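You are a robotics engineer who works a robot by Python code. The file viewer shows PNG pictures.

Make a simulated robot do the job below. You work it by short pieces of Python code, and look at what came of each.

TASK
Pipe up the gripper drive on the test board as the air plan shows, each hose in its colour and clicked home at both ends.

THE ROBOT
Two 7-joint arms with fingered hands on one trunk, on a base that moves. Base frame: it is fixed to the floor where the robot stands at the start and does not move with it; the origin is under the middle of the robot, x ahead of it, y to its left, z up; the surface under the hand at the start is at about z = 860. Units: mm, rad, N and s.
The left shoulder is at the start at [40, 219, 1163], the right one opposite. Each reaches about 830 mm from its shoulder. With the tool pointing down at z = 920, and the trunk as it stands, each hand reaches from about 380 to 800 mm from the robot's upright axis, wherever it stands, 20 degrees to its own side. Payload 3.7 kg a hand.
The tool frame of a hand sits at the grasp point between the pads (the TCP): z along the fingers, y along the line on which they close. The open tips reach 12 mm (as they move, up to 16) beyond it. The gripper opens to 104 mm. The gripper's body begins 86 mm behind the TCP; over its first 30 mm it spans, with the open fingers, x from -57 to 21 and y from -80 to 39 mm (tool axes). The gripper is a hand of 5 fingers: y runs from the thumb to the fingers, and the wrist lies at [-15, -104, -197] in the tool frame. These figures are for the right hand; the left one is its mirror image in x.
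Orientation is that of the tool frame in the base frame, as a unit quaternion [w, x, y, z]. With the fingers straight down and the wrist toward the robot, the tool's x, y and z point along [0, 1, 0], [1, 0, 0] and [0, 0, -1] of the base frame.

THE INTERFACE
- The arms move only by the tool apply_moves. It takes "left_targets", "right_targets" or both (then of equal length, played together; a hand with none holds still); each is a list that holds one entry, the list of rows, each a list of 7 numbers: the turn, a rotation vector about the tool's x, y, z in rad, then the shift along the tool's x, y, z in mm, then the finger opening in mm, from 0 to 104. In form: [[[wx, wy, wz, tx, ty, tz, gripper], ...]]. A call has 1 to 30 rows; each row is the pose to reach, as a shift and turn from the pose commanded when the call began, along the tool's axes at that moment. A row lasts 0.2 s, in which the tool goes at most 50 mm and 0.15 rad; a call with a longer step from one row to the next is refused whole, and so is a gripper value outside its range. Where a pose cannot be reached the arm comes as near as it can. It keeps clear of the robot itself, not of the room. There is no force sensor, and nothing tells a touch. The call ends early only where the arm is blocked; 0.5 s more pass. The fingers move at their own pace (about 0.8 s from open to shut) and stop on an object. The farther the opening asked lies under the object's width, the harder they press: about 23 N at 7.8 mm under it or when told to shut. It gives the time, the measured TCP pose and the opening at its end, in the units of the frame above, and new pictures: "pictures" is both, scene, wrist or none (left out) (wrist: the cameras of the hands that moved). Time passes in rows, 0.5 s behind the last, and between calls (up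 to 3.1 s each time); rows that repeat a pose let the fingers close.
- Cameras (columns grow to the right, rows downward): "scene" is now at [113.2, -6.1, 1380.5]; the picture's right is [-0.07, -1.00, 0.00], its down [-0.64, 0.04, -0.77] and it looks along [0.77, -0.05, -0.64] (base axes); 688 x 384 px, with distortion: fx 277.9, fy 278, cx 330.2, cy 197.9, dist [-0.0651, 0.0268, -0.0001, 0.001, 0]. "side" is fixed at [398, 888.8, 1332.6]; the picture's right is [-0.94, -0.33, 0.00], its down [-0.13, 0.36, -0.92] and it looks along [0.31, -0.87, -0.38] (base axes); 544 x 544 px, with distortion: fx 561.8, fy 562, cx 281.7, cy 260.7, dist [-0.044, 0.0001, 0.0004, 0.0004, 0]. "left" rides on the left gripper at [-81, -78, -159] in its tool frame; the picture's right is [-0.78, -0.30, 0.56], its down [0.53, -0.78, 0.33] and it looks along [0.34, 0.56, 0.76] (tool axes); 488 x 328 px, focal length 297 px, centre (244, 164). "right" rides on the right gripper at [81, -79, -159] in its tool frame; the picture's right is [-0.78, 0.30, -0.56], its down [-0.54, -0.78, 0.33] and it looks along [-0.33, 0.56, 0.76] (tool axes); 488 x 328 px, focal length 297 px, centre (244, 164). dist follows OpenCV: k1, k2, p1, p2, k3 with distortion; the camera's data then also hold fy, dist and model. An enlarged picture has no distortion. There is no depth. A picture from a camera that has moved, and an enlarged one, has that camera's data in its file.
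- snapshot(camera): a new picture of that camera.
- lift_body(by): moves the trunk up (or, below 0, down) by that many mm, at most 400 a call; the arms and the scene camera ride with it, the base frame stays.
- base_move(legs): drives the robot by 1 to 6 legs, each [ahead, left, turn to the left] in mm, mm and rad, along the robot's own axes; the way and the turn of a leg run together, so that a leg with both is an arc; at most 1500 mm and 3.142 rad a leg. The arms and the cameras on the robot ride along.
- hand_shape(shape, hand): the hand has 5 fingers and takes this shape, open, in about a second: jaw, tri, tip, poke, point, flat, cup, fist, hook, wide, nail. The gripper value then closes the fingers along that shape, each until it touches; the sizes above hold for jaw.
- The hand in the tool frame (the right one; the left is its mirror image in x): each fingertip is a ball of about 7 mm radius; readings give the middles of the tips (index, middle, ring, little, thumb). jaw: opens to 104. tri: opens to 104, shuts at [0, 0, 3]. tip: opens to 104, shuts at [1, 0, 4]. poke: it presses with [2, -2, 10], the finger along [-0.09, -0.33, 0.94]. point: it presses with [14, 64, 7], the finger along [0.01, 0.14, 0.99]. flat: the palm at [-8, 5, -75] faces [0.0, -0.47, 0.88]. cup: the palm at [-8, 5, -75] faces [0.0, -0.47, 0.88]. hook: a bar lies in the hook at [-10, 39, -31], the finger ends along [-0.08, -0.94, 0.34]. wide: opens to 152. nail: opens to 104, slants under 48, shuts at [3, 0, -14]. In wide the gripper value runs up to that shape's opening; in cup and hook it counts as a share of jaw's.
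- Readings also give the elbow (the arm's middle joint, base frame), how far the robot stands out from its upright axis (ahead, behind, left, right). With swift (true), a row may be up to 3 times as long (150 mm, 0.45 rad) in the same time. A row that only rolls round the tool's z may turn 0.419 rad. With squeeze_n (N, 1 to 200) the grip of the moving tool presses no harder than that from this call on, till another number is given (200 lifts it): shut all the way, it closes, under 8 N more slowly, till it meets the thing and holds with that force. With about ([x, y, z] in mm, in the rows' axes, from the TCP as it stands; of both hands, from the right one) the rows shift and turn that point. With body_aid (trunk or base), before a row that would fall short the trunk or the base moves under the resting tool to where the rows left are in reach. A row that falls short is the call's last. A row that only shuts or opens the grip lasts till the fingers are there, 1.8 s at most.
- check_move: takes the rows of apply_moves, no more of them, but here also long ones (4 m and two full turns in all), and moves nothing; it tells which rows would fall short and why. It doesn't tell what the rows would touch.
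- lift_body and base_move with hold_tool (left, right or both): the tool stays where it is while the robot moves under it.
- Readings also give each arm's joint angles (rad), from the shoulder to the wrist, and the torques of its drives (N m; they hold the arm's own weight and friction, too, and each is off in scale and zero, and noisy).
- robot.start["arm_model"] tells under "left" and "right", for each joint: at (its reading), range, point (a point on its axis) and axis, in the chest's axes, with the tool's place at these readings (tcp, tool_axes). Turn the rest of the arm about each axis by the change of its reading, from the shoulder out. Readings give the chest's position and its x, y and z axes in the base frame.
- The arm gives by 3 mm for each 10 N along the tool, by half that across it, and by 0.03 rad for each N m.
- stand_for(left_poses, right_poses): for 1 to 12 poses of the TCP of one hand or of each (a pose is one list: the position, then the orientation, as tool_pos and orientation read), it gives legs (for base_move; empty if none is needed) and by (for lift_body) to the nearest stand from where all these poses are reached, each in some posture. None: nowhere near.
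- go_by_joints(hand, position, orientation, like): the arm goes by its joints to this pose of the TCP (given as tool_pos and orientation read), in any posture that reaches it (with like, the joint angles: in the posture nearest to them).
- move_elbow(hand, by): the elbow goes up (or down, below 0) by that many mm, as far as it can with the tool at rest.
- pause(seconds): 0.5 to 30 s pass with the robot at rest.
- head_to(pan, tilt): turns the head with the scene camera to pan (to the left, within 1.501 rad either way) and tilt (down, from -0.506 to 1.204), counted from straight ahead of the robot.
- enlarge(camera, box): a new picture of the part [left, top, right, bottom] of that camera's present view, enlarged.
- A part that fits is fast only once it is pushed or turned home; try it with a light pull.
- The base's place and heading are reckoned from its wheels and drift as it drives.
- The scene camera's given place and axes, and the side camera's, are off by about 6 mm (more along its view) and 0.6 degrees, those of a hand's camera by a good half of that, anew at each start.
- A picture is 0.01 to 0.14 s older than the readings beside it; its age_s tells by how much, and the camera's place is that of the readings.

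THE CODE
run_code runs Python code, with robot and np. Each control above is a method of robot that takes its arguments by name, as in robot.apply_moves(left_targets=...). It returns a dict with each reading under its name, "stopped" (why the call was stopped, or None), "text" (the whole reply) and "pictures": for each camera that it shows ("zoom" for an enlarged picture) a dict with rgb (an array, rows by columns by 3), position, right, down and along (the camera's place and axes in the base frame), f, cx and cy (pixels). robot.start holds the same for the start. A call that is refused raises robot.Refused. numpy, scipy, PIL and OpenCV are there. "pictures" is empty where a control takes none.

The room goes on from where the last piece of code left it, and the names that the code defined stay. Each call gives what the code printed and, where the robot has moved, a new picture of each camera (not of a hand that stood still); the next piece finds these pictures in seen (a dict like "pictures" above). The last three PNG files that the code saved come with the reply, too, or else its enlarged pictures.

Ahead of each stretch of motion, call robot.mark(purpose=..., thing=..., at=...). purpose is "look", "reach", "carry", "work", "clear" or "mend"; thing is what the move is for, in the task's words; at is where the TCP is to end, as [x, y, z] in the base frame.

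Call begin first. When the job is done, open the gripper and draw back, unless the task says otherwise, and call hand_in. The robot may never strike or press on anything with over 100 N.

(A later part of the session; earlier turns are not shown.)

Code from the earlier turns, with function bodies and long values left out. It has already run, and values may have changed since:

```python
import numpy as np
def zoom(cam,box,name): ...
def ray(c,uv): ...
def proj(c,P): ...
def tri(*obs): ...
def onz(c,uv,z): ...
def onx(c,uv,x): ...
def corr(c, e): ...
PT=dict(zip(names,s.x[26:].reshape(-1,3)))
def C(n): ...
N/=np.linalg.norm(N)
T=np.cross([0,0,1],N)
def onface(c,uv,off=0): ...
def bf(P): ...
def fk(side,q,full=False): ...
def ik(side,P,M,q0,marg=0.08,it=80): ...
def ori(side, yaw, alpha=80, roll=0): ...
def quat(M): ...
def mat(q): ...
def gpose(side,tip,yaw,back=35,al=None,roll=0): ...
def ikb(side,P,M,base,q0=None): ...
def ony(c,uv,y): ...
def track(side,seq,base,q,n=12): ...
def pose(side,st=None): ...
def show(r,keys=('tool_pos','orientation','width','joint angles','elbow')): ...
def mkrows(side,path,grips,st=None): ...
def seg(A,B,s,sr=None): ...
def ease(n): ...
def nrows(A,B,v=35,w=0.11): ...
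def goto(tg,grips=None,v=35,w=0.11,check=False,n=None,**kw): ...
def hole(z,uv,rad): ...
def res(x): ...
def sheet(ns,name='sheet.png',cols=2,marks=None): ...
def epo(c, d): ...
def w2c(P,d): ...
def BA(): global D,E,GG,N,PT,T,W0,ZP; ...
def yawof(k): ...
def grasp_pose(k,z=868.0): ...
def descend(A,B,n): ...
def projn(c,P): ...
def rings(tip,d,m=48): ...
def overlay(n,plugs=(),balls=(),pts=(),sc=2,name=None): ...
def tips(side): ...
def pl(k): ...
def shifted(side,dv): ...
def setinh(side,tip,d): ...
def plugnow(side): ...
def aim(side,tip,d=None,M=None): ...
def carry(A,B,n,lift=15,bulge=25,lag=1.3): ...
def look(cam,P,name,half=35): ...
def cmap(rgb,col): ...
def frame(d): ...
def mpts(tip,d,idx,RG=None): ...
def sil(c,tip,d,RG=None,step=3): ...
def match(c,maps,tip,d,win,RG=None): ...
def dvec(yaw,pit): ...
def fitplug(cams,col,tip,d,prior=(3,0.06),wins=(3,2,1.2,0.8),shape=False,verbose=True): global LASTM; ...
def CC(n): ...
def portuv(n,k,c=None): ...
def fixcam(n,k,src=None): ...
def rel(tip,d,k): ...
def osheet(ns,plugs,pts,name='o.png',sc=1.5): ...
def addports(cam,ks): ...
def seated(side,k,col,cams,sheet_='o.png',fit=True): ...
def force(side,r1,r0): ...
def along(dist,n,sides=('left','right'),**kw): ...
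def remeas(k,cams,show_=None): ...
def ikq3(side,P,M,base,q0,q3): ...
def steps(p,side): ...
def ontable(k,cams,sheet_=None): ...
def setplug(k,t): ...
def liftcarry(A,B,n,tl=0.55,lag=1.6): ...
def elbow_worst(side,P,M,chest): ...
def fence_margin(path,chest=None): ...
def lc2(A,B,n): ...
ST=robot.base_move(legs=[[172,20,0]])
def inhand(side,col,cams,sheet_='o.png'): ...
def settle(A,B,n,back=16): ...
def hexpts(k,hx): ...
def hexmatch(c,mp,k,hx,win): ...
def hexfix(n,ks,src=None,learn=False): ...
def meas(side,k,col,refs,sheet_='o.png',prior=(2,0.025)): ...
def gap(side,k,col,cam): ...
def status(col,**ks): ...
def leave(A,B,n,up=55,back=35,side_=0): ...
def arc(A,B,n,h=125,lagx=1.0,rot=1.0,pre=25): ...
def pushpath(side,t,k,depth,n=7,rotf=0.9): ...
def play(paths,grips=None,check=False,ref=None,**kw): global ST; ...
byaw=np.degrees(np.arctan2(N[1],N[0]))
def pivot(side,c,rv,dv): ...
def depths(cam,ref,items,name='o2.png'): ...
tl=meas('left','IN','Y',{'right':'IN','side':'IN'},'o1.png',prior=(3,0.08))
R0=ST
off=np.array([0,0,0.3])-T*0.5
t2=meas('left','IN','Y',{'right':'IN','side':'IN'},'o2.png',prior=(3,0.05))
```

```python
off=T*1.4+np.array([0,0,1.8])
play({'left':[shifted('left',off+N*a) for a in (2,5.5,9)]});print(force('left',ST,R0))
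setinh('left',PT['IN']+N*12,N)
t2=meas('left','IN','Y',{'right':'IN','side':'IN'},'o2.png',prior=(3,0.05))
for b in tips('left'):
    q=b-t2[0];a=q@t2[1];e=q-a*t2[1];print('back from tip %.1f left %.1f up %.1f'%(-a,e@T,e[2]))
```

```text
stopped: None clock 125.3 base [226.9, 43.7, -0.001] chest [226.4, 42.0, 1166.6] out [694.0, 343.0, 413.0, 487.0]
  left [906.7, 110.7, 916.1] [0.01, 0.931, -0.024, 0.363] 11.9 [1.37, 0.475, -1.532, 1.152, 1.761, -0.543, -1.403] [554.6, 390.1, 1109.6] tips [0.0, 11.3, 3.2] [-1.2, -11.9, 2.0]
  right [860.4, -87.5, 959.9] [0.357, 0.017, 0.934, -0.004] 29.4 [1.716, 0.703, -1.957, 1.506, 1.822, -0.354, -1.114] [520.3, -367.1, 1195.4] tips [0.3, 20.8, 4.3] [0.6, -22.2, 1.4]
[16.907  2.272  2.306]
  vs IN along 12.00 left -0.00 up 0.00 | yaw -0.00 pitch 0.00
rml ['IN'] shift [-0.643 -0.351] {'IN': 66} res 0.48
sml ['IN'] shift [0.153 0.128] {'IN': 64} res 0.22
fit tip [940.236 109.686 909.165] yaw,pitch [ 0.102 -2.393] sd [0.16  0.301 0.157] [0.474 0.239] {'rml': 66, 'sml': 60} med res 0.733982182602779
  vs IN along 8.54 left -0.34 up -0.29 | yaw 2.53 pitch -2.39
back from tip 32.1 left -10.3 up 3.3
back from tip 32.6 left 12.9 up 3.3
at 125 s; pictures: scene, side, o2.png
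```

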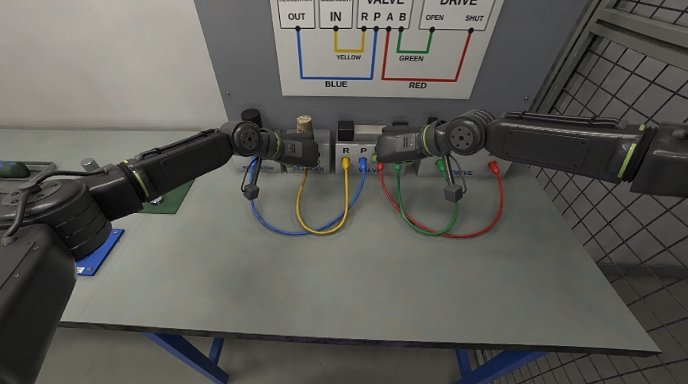

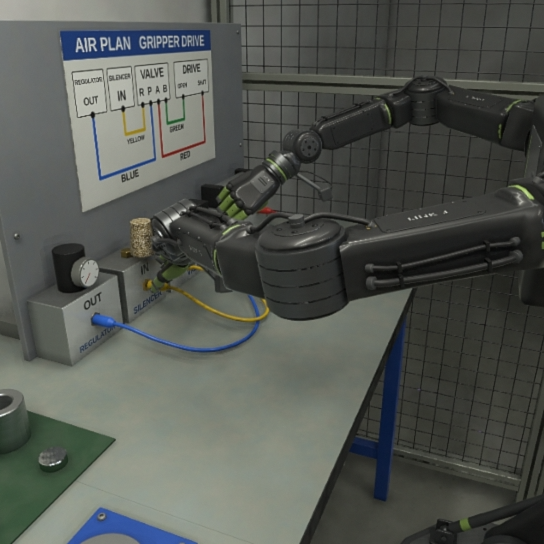

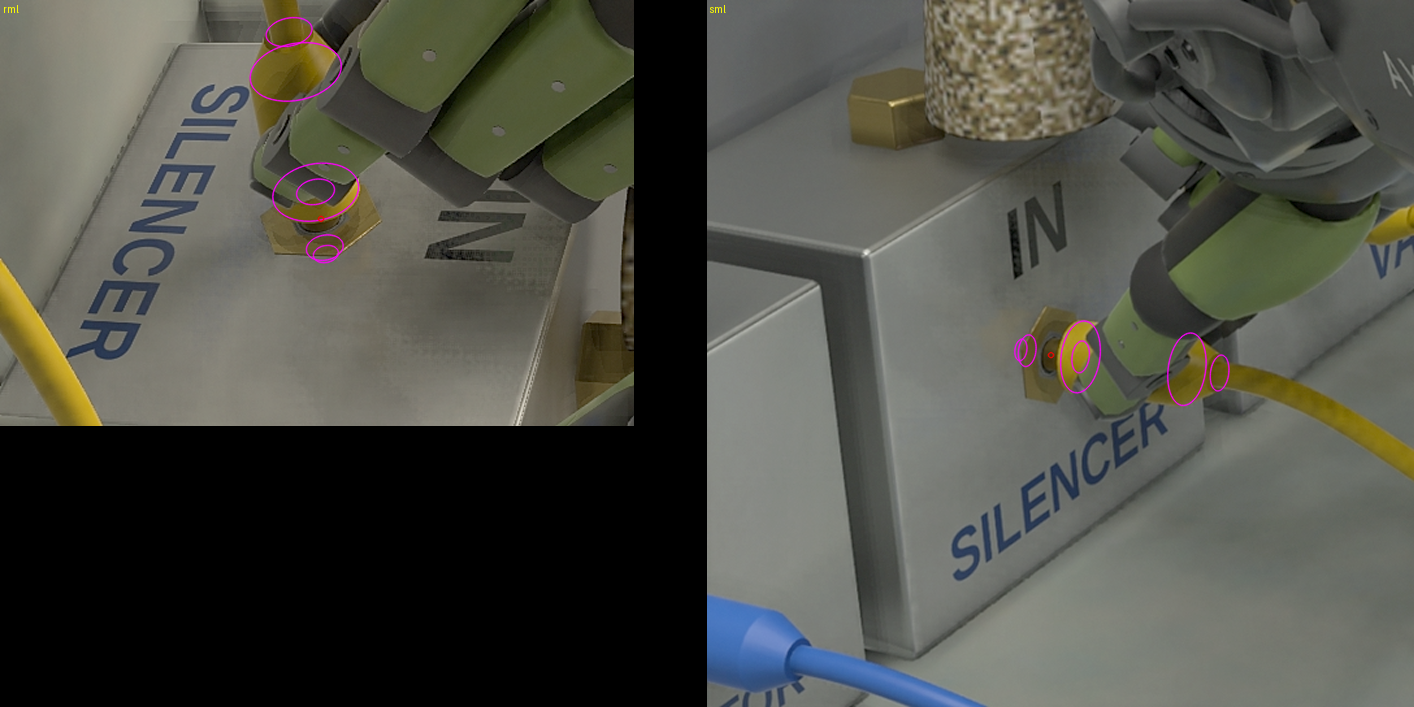

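```python
off=T*0.3+np.array([0,0,-2.8])
play({'left':[shifted('left',off*0.5),shifted('left',off)]});print(force('left',ST,R0))
setinh('left',PT['IN']+N*10,N)
t2=meas('left','IN','Y',{'right':'IN','side':'IN'},'o2.png',prior=(3,0.05))
for b in tips('left'):
    q=b-t2[0];a=q@t2[1];e=q-a*t2[1];print('back from tip %.1f left %.1f up %.1f'%(-a,e@T,e[2]))
```

```text
stopped: None clock 125.8 base [227.0, 43.7, -0.001] chest [226.1, 41.9, 1166.7] out [694.0, 343.0, 414.0, 487.0]
  left [906.9, 110.6, 915.8] [0.01, 0.93, -0.025, 0.366] 11.9 [1.365, 0.476, -1.531, 1.152, 1.761, -0.538, -1.408] [552.9, 389.5, 1107.0] tips [-1.1, 12.0, 2.8] [-1.2, -11.9, 2.0]
  right [860.1, -87.5, 959.8] [0.357, 0.017, 0.934, -0.004] 29.4 [1.714, 0.702, -1.957, 1.506, 1.822, -0.354, -1.114] [520.3, -367.1, 1195.4] tips [0.3, 20.8, 4.3] [0.6, -22.2, 1.4]
[17.499  2.42  -1.196]
  vs IN along 10.00 left -0.00 up 0.00 | yaw -0.00 pitch -0.00
rml ['IN'] shift [-0.416 -0.287] {'IN': 67} res 0.45
sml ['IN'] shift [0.16  0.135] {'IN': 64} res 0.24
fit tip [940.339 109.465 909.299] yaw,pitch [-0.083 -1.764] sd [0.15  0.296 0.17 ] [0.459 0.254] {'rml': 64, 'sml': 61} med res 0.7824231364962513
  vs IN along 8.65 left -0.56 up -0.16 | yaw 2.35 pitch -1.76
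back from tip 33.1 left -10.9 up 2.7
back from tip 32.4 left 12.9 up 3.2
at 126 s; pictures: scene, side, o2.png
```

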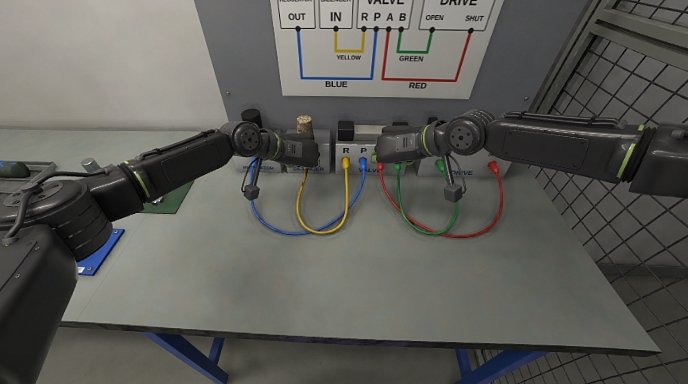

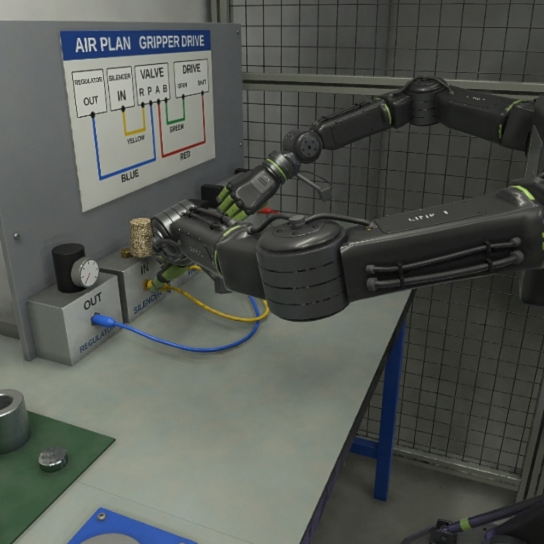

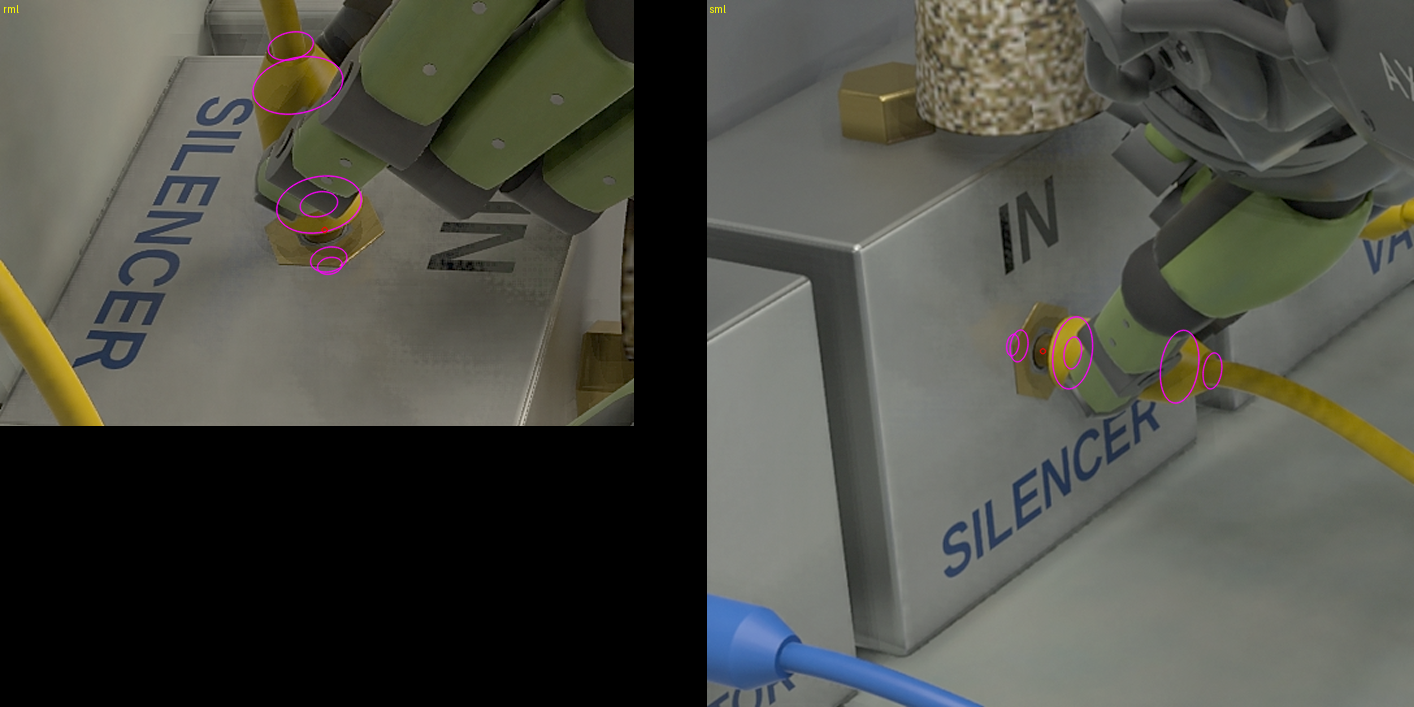

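```python
Ps=PT['IN']+np.array([-15,0,75]);look('right',Ps,'rx',45);look('side',Ps,'sx',45);look('scene',Ps,'hx',45)
for n in ['rx','sx','hx']: overlay(n,[],[],[PT['IN']+[0,0,z] for z in (50,75,100)],name=n+'o',sc=2)
```

```text
at 126 s; pictures: rxo.png, sxo.png, hxo.png
```

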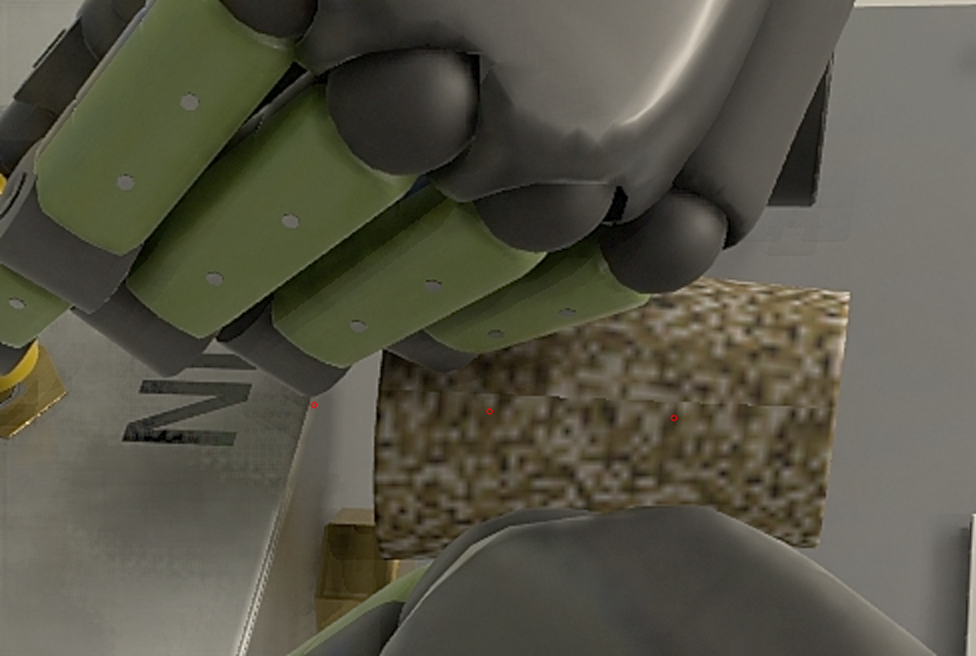

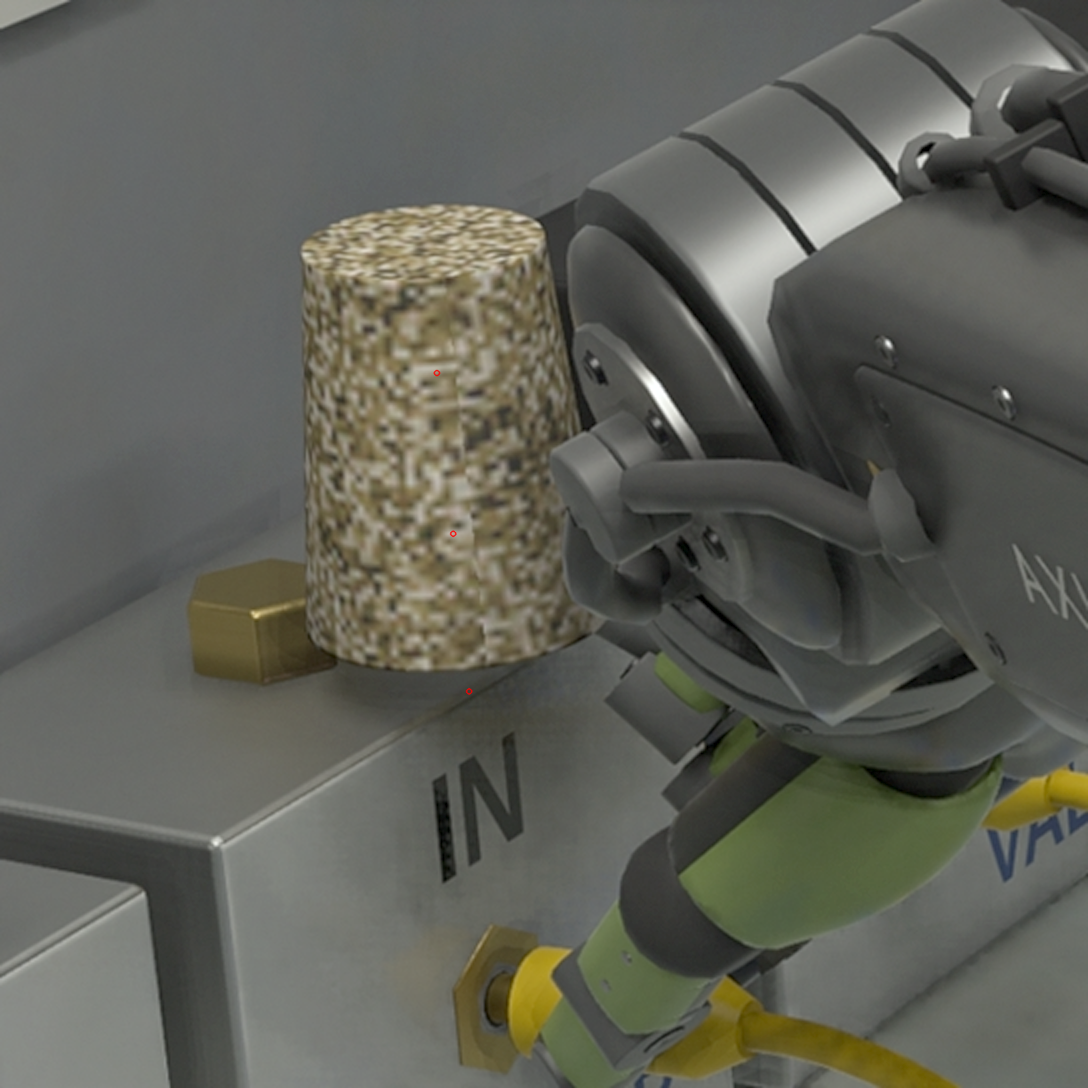

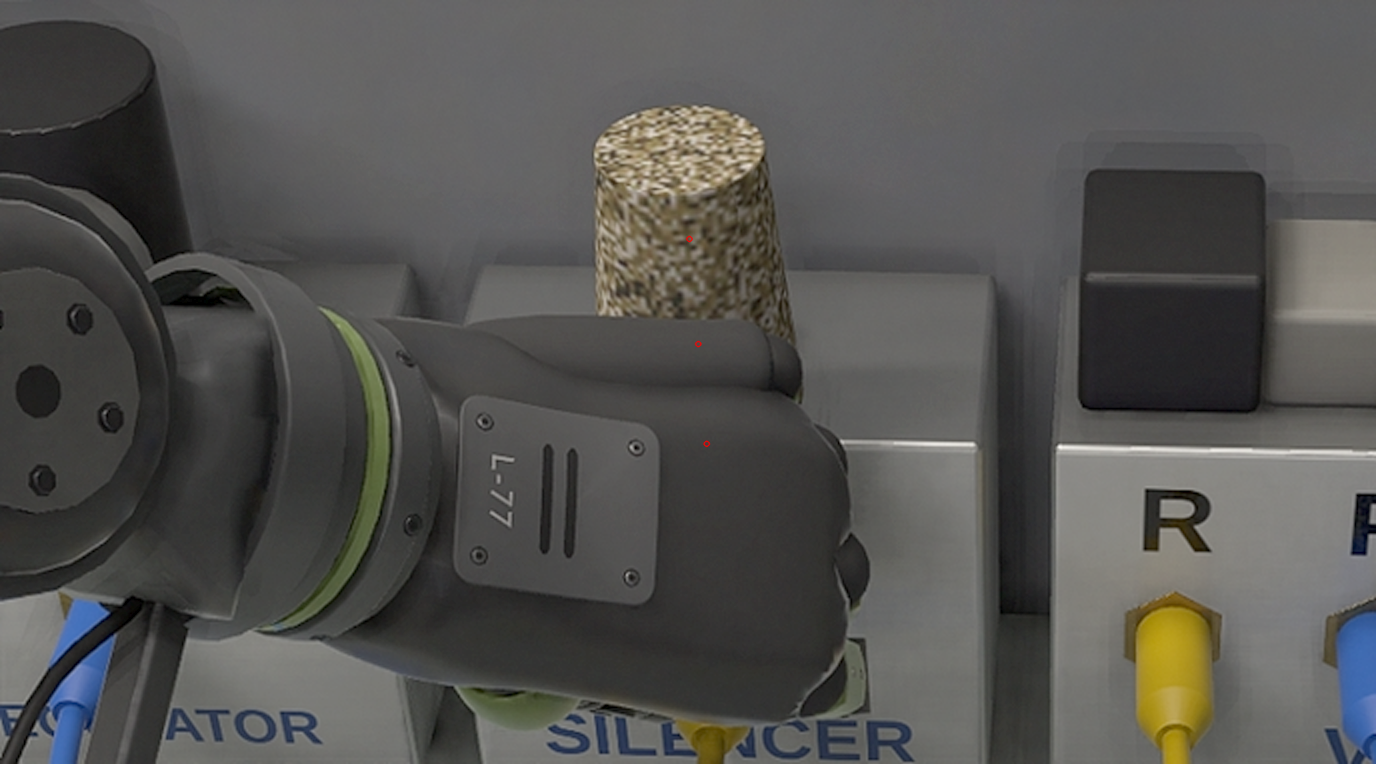

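```python
P0,M0=pose('left',R0);cmd=(P0+23*N+1.48*T+[0,0,-0.7],M0)
Bn=gpose('left',PT['IN']+N*8.6+[0,0,0.0],byaw,back=37,al=-32)
A1=(cmd[0]-N*9+[0,0,1.5],M0)
p=[A1,A1,seg(A1,Bn,0.35),seg(A1,Bn,0.7),Bn];g=[0,27,27,27,27]
print(cmd[0],Bn[0],'camera',Bn[0]+Bn[1]@[-86,-93,-171])
r=play({'left':p},{'left':g},check=True,ref={'left':cmd})
if 'every row is in reach' in r['text']:
    robot.mark(purpose='mend',thing='grip on the yellow plug in IN, clear of the silencer',at=[float(x) for x in Bn[0]])
    play({'left':p},{'left':g},ref={'left':cmd})
    setinh('left',PT['IN']+N*8.6,N)
    t2=meas('left','IN','Y',{'right':'IN','side':'IN'},'o2.png',prior=(3,0.05))
    for b in tips('left'):
        q=b-t2[0];a=q@t2[1];e=q-a*t2[1];print('back from tip %.1f left %.1f up %.1f'%(-a,e@T,e[2]))
    look('right',Ps,'rx',45)
```

```text
[916.342 112.704 912.1  ] [899.954 111.735 911.579] camera [713.475 212.724 929.263]
every row is in reach
left fingertips at the last pose, as now bent (base frame): [[901.0, 100.0, 910.0], [854.0, 116.0, 950.0], [857.0, 118.0, 968.0], [857.0, 119.0, 981.0], [901.0, 124.0, 909.0]]
stopped: None clock 128.8 base [227.1, 43.7, -0.001] chest [232.1, 42.4, 1164.8] out [689.0, 341.0, 446.0, 488.0]
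  left [900.3, 112.2, 911.0] [0.009, 0.873, -0.023, 0.487] 28.2 [1.325, 0.588, -1.62, 1.389, 1.159, -0.222, -0.965] [532.0, 420.1, 1098.3] tips [0.0, 19.6, 4.7] [-0.4, -21.8, 2.9]
  right [862.5, -86.3, 958.9] [0.356, 0.017, 0.934, -0.004] 29.4 [1.724, 0.707, -1.962, 1.517, 1.815, -0.353, -1.103] [518.0, -367.8, 1197.0] tips [0.3, 20.8, 4.3] [0.6, -22.2, 1.4]
  vs IN along 8.60 left -0.00 up 0.00 | yaw 0.00 pitch 0.00
rml ['IN'] shift [ 0.126 -0.351] {'IN': 67} res 0.31
sml ['IN'] shift [0.185 0.116] {'IN': 61} res 0.2
fit tip [941.467 110.736 909.621] yaw,pitch [0.324 0.148] sd [0.201 0.372 0.191] [0.9   0.472] {'rml': 41, 'sml': 47} med res 0.6207148027682329
  vs IN along 9.73 left 0.76 up 0.16 | yaw 2.75 pitch 0.15
back from tip 38.2 left -18.1 up -1.1
back from tip 37.7 left 23.3 up -0.2
at 129 s; pictures: scene, left, side, o2.png, rx.png
```

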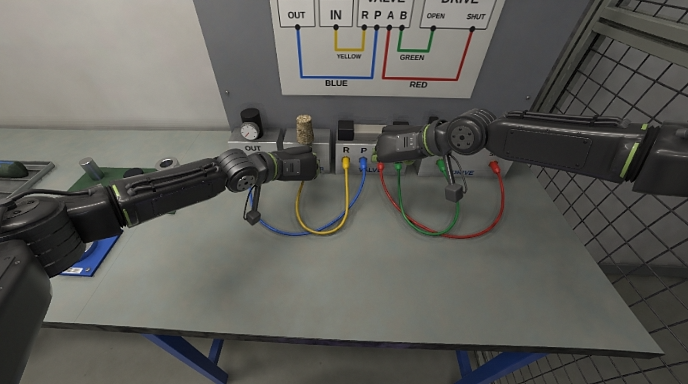

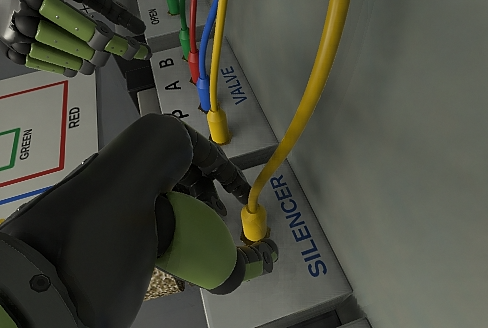

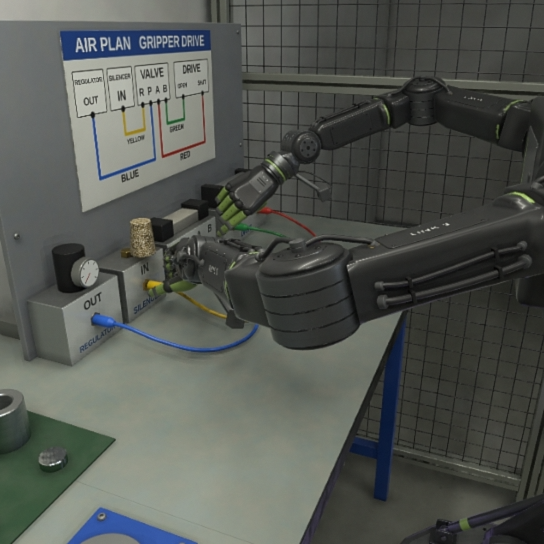

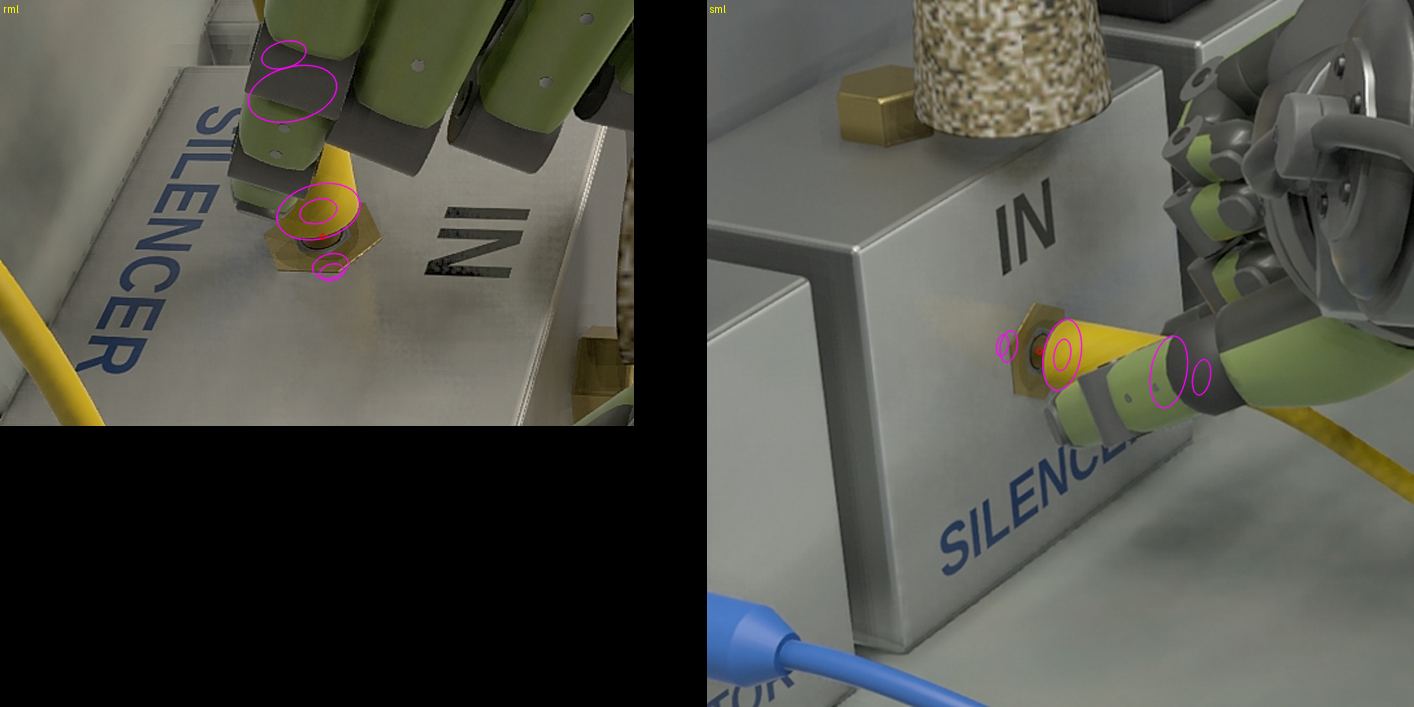

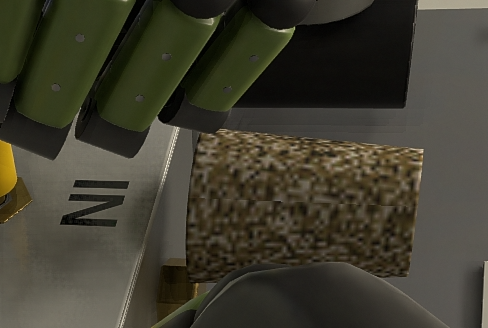

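```python
t3=meas('left','IN','Y',{'right':'IN','side':'IN','left':'R'},'o2.png',prior=(3,0.05))
look('left',PT['IN']-N*28,'lx',36);t4=fitplug({'lx':CC('lx')},'Y',*t3,prior=(np.array([1,3,3]),0.015),wins=(4,3,2,1.2))
for t in (t3,t4):
  for b in tips('left'):
    q=b-t[0];a=q@t[1];e=q-a*t[1];print('back from tip %.1f left %.1f up %.1f'%(-a,e@T,e[2]))
overlay('lx',[t4],tips('left'),name='o1')
```

```text
vs IN along 8.60 left -0.00 up 0.00 | yaw 0.00 pitch 0.00
rml ['IN'] shift [ 0.124 -0.35 ] {'IN': 67} res 0.29
sml ['IN'] shift [0.187 0.12 ] {'IN': 61} res 0.19
lml ['R'] shift [0.699 0.266] {'R': 55} res 0.5
fit tip [941.55  110.222 909.862] yaw,pitch [-1.176  0.729] sd [0.167 0.285 0.134] [0.543 0.241] {'rml': 39, 'sml': 50, 'lml': 64} med res 0.6022656251988463
  vs IN along 9.83 left 0.25 up 0.40 | yaw 1.25 pitch 0.73
   without rml  vs IN along 9.10 left 3.49 up 2.16 | yaw 5.28 pitch 3.10
   without sml  vs IN along 10.47 left 2.69 up -0.11 | yaw 5.09 pitch 0.16
   without lml  vs IN along 9.66 left 0.78 up 0.23 | yaw 2.90 pitch 0.33
fit tip [939.993 114.956 911.597] yaw,pitch [3.304 2.44 ] sd [0.895 0.346 0.237] [0.4   0.331] {'lx': 87} med res 0.35064023631185887
back from tip 37.9 left -18.6 up -1.0
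back from tip 38.4 left 22.9 up -0.1
back from tip 38.0 left -20.3 up -1.6
back from tip 35.3 left 20.9 up -0.8
at 129 s; pictures: o2.png, lx.png, o1.png
```

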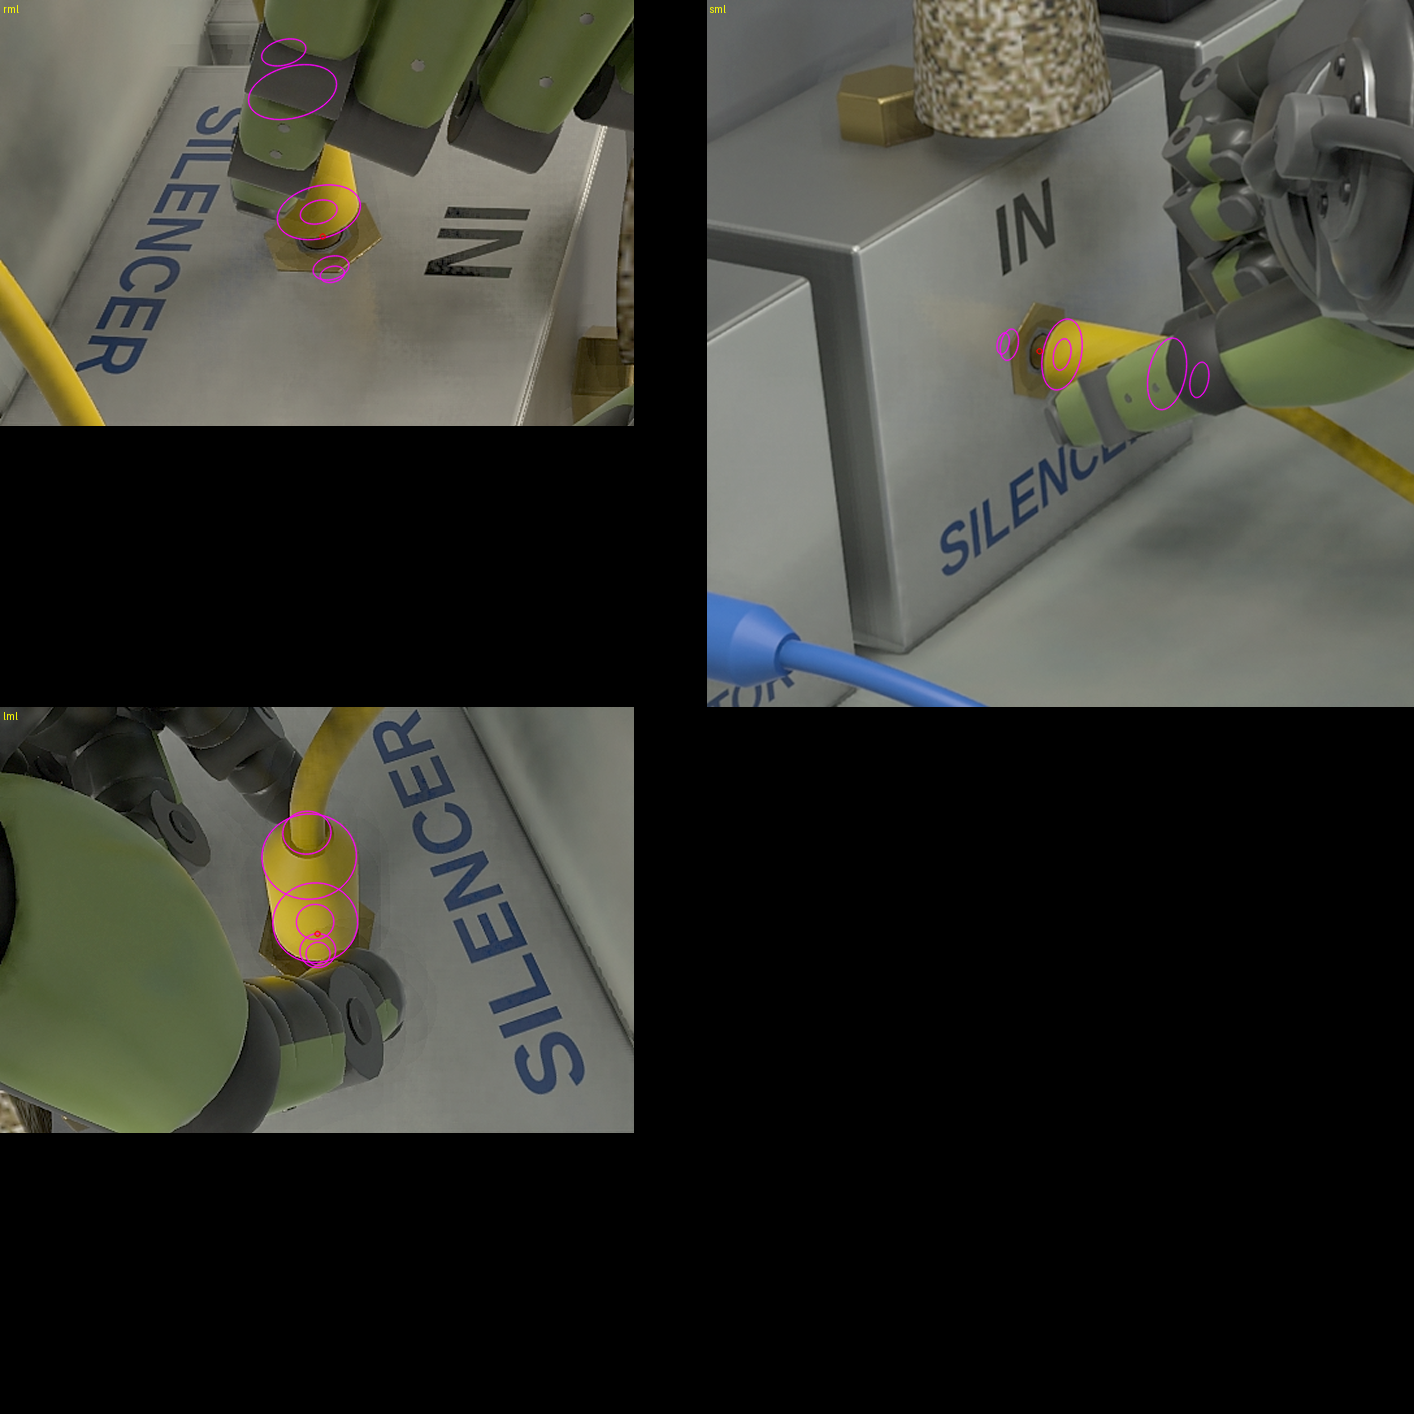

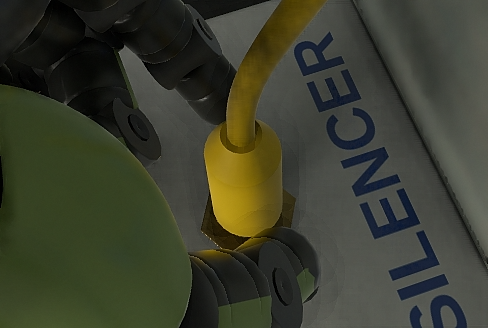

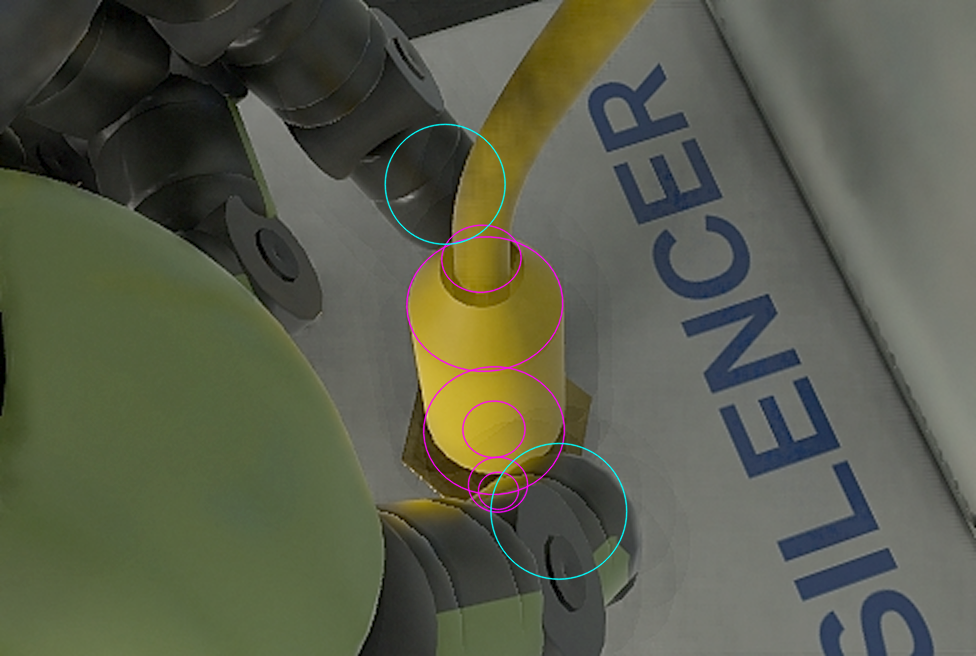

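```python
R0=ST;off=-T*0.5+N*1.5+np.array([0,0,1.2])
robot.mark(purpose='work',thing='yellow hose: push the plug home in IN',at=[float(x) for x in pose('left')[0]+N*10])
p=[shifted('left',off)]*4+[shifted('left',off+(N*11+T*0.5)*(i+1)/3) for i in range(3)]
play({'left':p},{'left':[20,10,0,0,0,0,0]});print(force('left',ST,R0))
setinh('left',PT['IN']+N*13,N)
t2=meas('left','IN','Y',{'right':'IN','side':'IN','left':'R'},'o2.png',prior=(3,0.03))
for b in tips('left'):
    q=b-t2[0];a=q@t2[1];e=q-a*t2[1];print('back from tip %.1f left %.1f up %.1f'%(-a,e@T,e[2]))
```

```text
stopped: None clock 131.4 base [226.9, 43.7, -0.001] chest [228.9, 42.2, 1165.1] out [693.0, 343.0, 441.0, 487.0]
  left [905.9, 110.5, 912.5] [0.011, 0.874, -0.026, 0.485] 14.1 [1.396, 0.555, -1.728, 1.337, 1.321, -0.166, -1.049] [541.0, 410.1, 1110.5] tips [-1.1, 11.6, 3.3] [-2.9, -12.9, 2.6]
  right [861.7, -86.3, 959.2] [0.357, 0.017, 0.934, -0.004] 29.4 [1.721, 0.705, -1.958, 1.51, 1.82, -0.358, -1.11] [518.5, -367.5, 1193.4] tips [0.3, 20.8, 4.3] [0.6, -22.2, 1.4]
[21.023 -2.43  -3.102]
  vs IN along 13.00 left -0.00 up 0.00 | yaw 0.00 pitch -0.00
rml ['IN'] shift [-0.772  0.056] {'IN': 71} res 0.36
sml ['IN'] shift [0.18  0.159] {'IN': 61} res 0.1
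lml ['R'] shift [-0.094  0.162] {'R': 64} res 0.16
fit tip [943.407 110.052 910.386] yaw,pitch [-0.865  2.335] sd [0.2   0.373 0.172] [0.64 0.28] {'rml': 50, 'sml': 31, 'lml': 55} med res 0.48956116013914136
  vs IN along 11.69 left 0.16 up 0.93 | yaw 1.56 pitch 2.33
   without rml  vs IN along 11.84 left 1.26 up 1.51 | yaw 3.32 pitch 3.24
   without sml  vs IN along 11.51 left -0.21 up 0.82 | yaw 0.89 pitch 2.18
   without lml  vs IN along 11.45 left 0.07 up 0.57 | yaw 1.81 pitch 1.58
back from tip 35.8 left -11.8 up 0.8
back from tip 36.3 left 12.8 up -0.2
at 131 s; pictures: scene, left, side, o2.png
```

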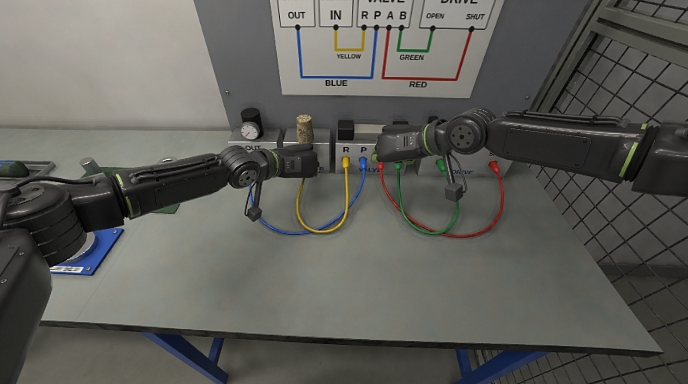

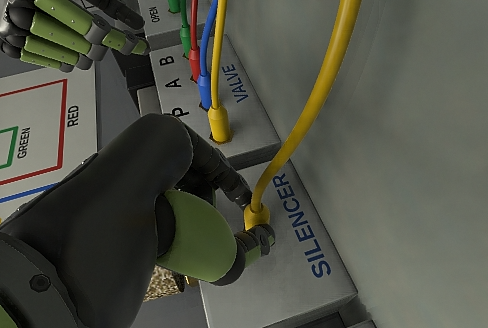

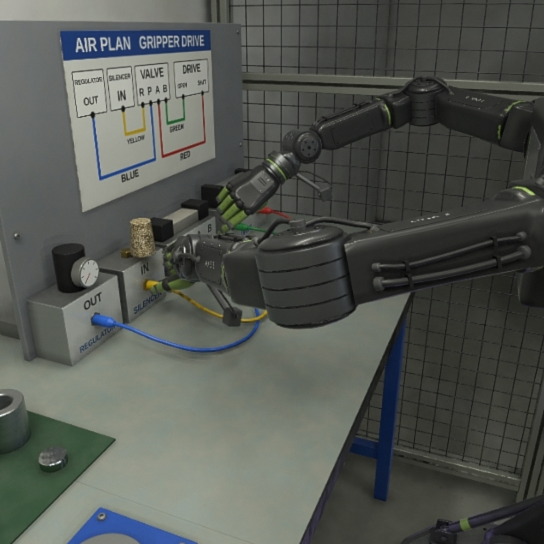

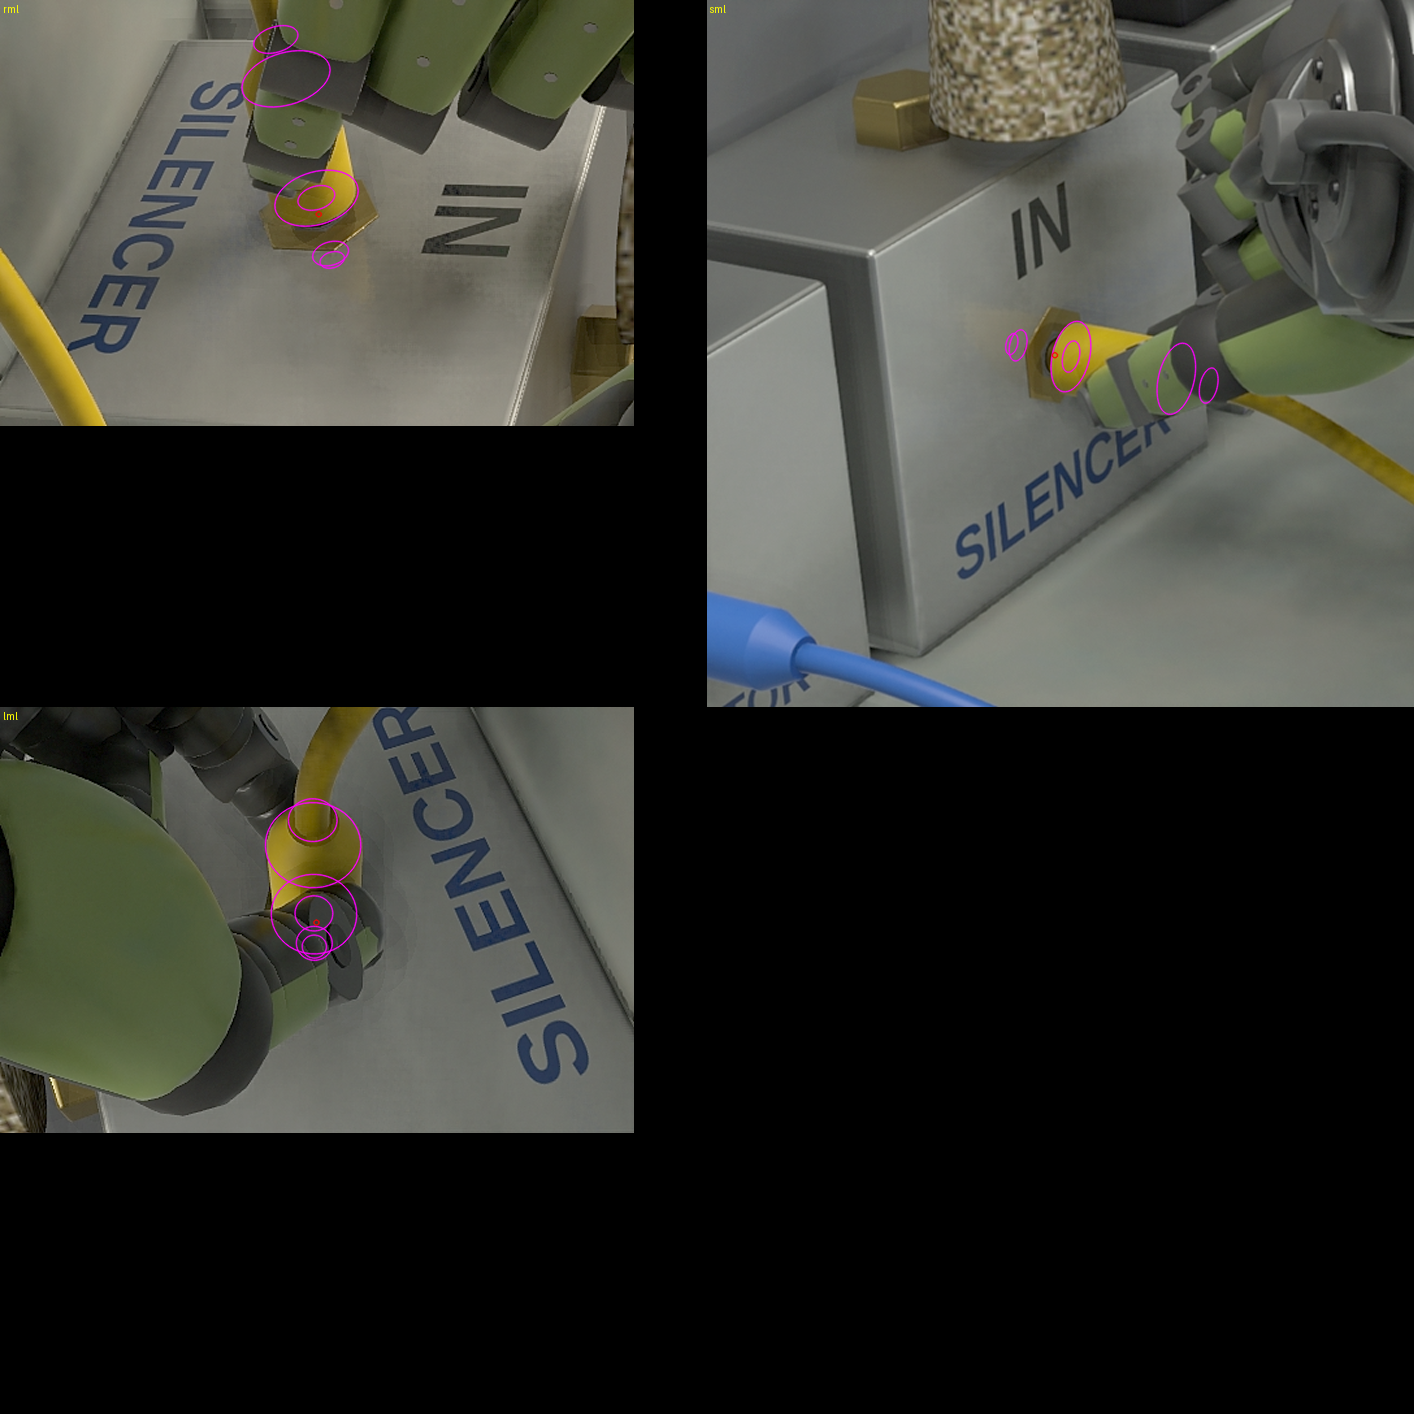

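```python
print(pose('left'), pose('right'))
print(PT, N, T)
print(force('left',ST,R0))
```

```text
(array([905.9, 110.5, 912.5]), array([[ 0.528, -0.056,  0.847],
       [-0.035, -0.998, -0.044],
       [ 0.848, -0.006, -0.529]])) (array([861.7, -86.3, 959.2]), array([[-0.745,  0.035,  0.667],
       [ 0.029,  0.999, -0.02 ],
       [-0.667,  0.005, -0.745]]))
{'OUT': array([937.598, 250.619, 909.398]), 'IN': array([931.718, 110.388, 909.46 ]), 'R': array([927.368,   7.877, 909.467]), 'P': array([925.421, -37.136, 909.467]), 'A': array([923.506, -82.165, 909.493]), 'B': array([ 921.514, -127.154,  909.516]), 'OPEN': array([ 916.841, -239.776,  909.478]), 'SHUT': array([ 910.902, -380.124,  909.497]), 'BLt': array([866.474, 237.562, 867.228]), 'BLb': array([863.098, 184.718, 868.451]), 'BRb': array([ 847.064, -330.961,  867.291]), 'GLt': array([655.086, 467.602, 867.265]), 'GLb': array([652.334, 415.077, 867.791]), 'YLt': array([685.822, 313.843, 867.269]), 'YLb': array([675.425, 262.283, 867.795]), 'RLt': array([560.404, 229.287, 867.224]), 'RLb': array([559.2  , 176.443, 867.819]), 'GRt': array([637.899, -53.165, 867.258]), 'GRb': array([640.285,  -0.621, 867.784]), 'YRt': array([ 576.4  , -196.08 ,  867.273]), 'YRb': array([ 586.796, -144.52 ,  867.799]), 'RRb': array([ 555.573, -339.311,  867.21 ]), 'BRt': array([ 845.784, -382.573,  867.048]), 'RRt': array([ 553.164, -391.351,  868.301])} [ 0.999 -0.042  0.   ] [ 0.042  0.999 -0.   ]
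[21.023 -2.43  -3.102]
at 131 s; pictures: none, as the robot has not moved
```

```python
robot.mark(purpose='work',thing='yellow hose plug in IN',at=(pose('left')[0]+N*4.5).tolist())
play({'left':[shifted('left',T*1.2*k+np.array([0,0,1.5*k])+N*a) for k,a in ((0.8,1),(1,4),(1,7))]})
print(force('left',ST,R0), ST.get('chest'))
setinh('left',PT['IN']+N*15,N)
t=meas('left','IN','Y',{'right':'IN','side':'IN','left':'R'},'o2.png',prior=(3,0.03))
```

```text
stopped: None clock 132.3 base [227.1, 43.7, -0.001] chest [226.9, 42.1, 1163.9] out [697.0, 344.0, 437.0, 487.0]
  left [910.4, 110.6, 913.1] [0.011, 0.875, -0.026, 0.484] 15.2 [1.424, 0.539, -1.772, 1.302, 1.499, -0.143, -1.192] [546.3, 406.2, 1118.8] tips [-1.1, 11.6, 3.3] [-2.9, -12.9, 2.6]
  right [861.6, -86.4, 959.1] [0.357, 0.017, 0.934, -0.004] 29.4 [1.719, 0.703, -1.955, 1.508, 1.824, -0.36, -1.114] [521.4, -368.6, 1195.8] tips [0.3, 20.8, 4.3] [0.6, -22.2, 1.4]
[25.432 -0.853 -2.401] None
  vs IN along 15.00 left -0.00 up 0.00 | yaw 0.00 pitch -0.00
rml ['IN'] shift [-0.729 -0.084] {'IN': 63} res 0.42
sml ['IN'] shift [0.094 0.301] {'IN': 68} res 0.18
lml ['R'] shift [ 1.378 -0.355] {'R': 64} res 0.21
fit tip [949.233 109.569 913.385] yaw,pitch [-1.278  5.959] sd [0.223 0.659 0.313] [1.09  0.472] {'rml': 52, 'sml': 34, 'lml': 56} med res 1.3731581563973763
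  vs IN along 17.53 left -0.08 up 3.93 | yaw 1.15 pitch 5.96
   without rml  vs IN along 16.70 left 4.21 up 3.94 | yaw 6.74 pitch 5.83
   without sml  vs IN along 16.70 left -3.15 up 2.52 | yaw -3.79 pitch 3.79
   without lml  vs IN along 17.79 left -1.36 up 4.59 | yaw -2.71 pitch 7.43
at 132 s; pictures: scene, left, side, o2.png
```

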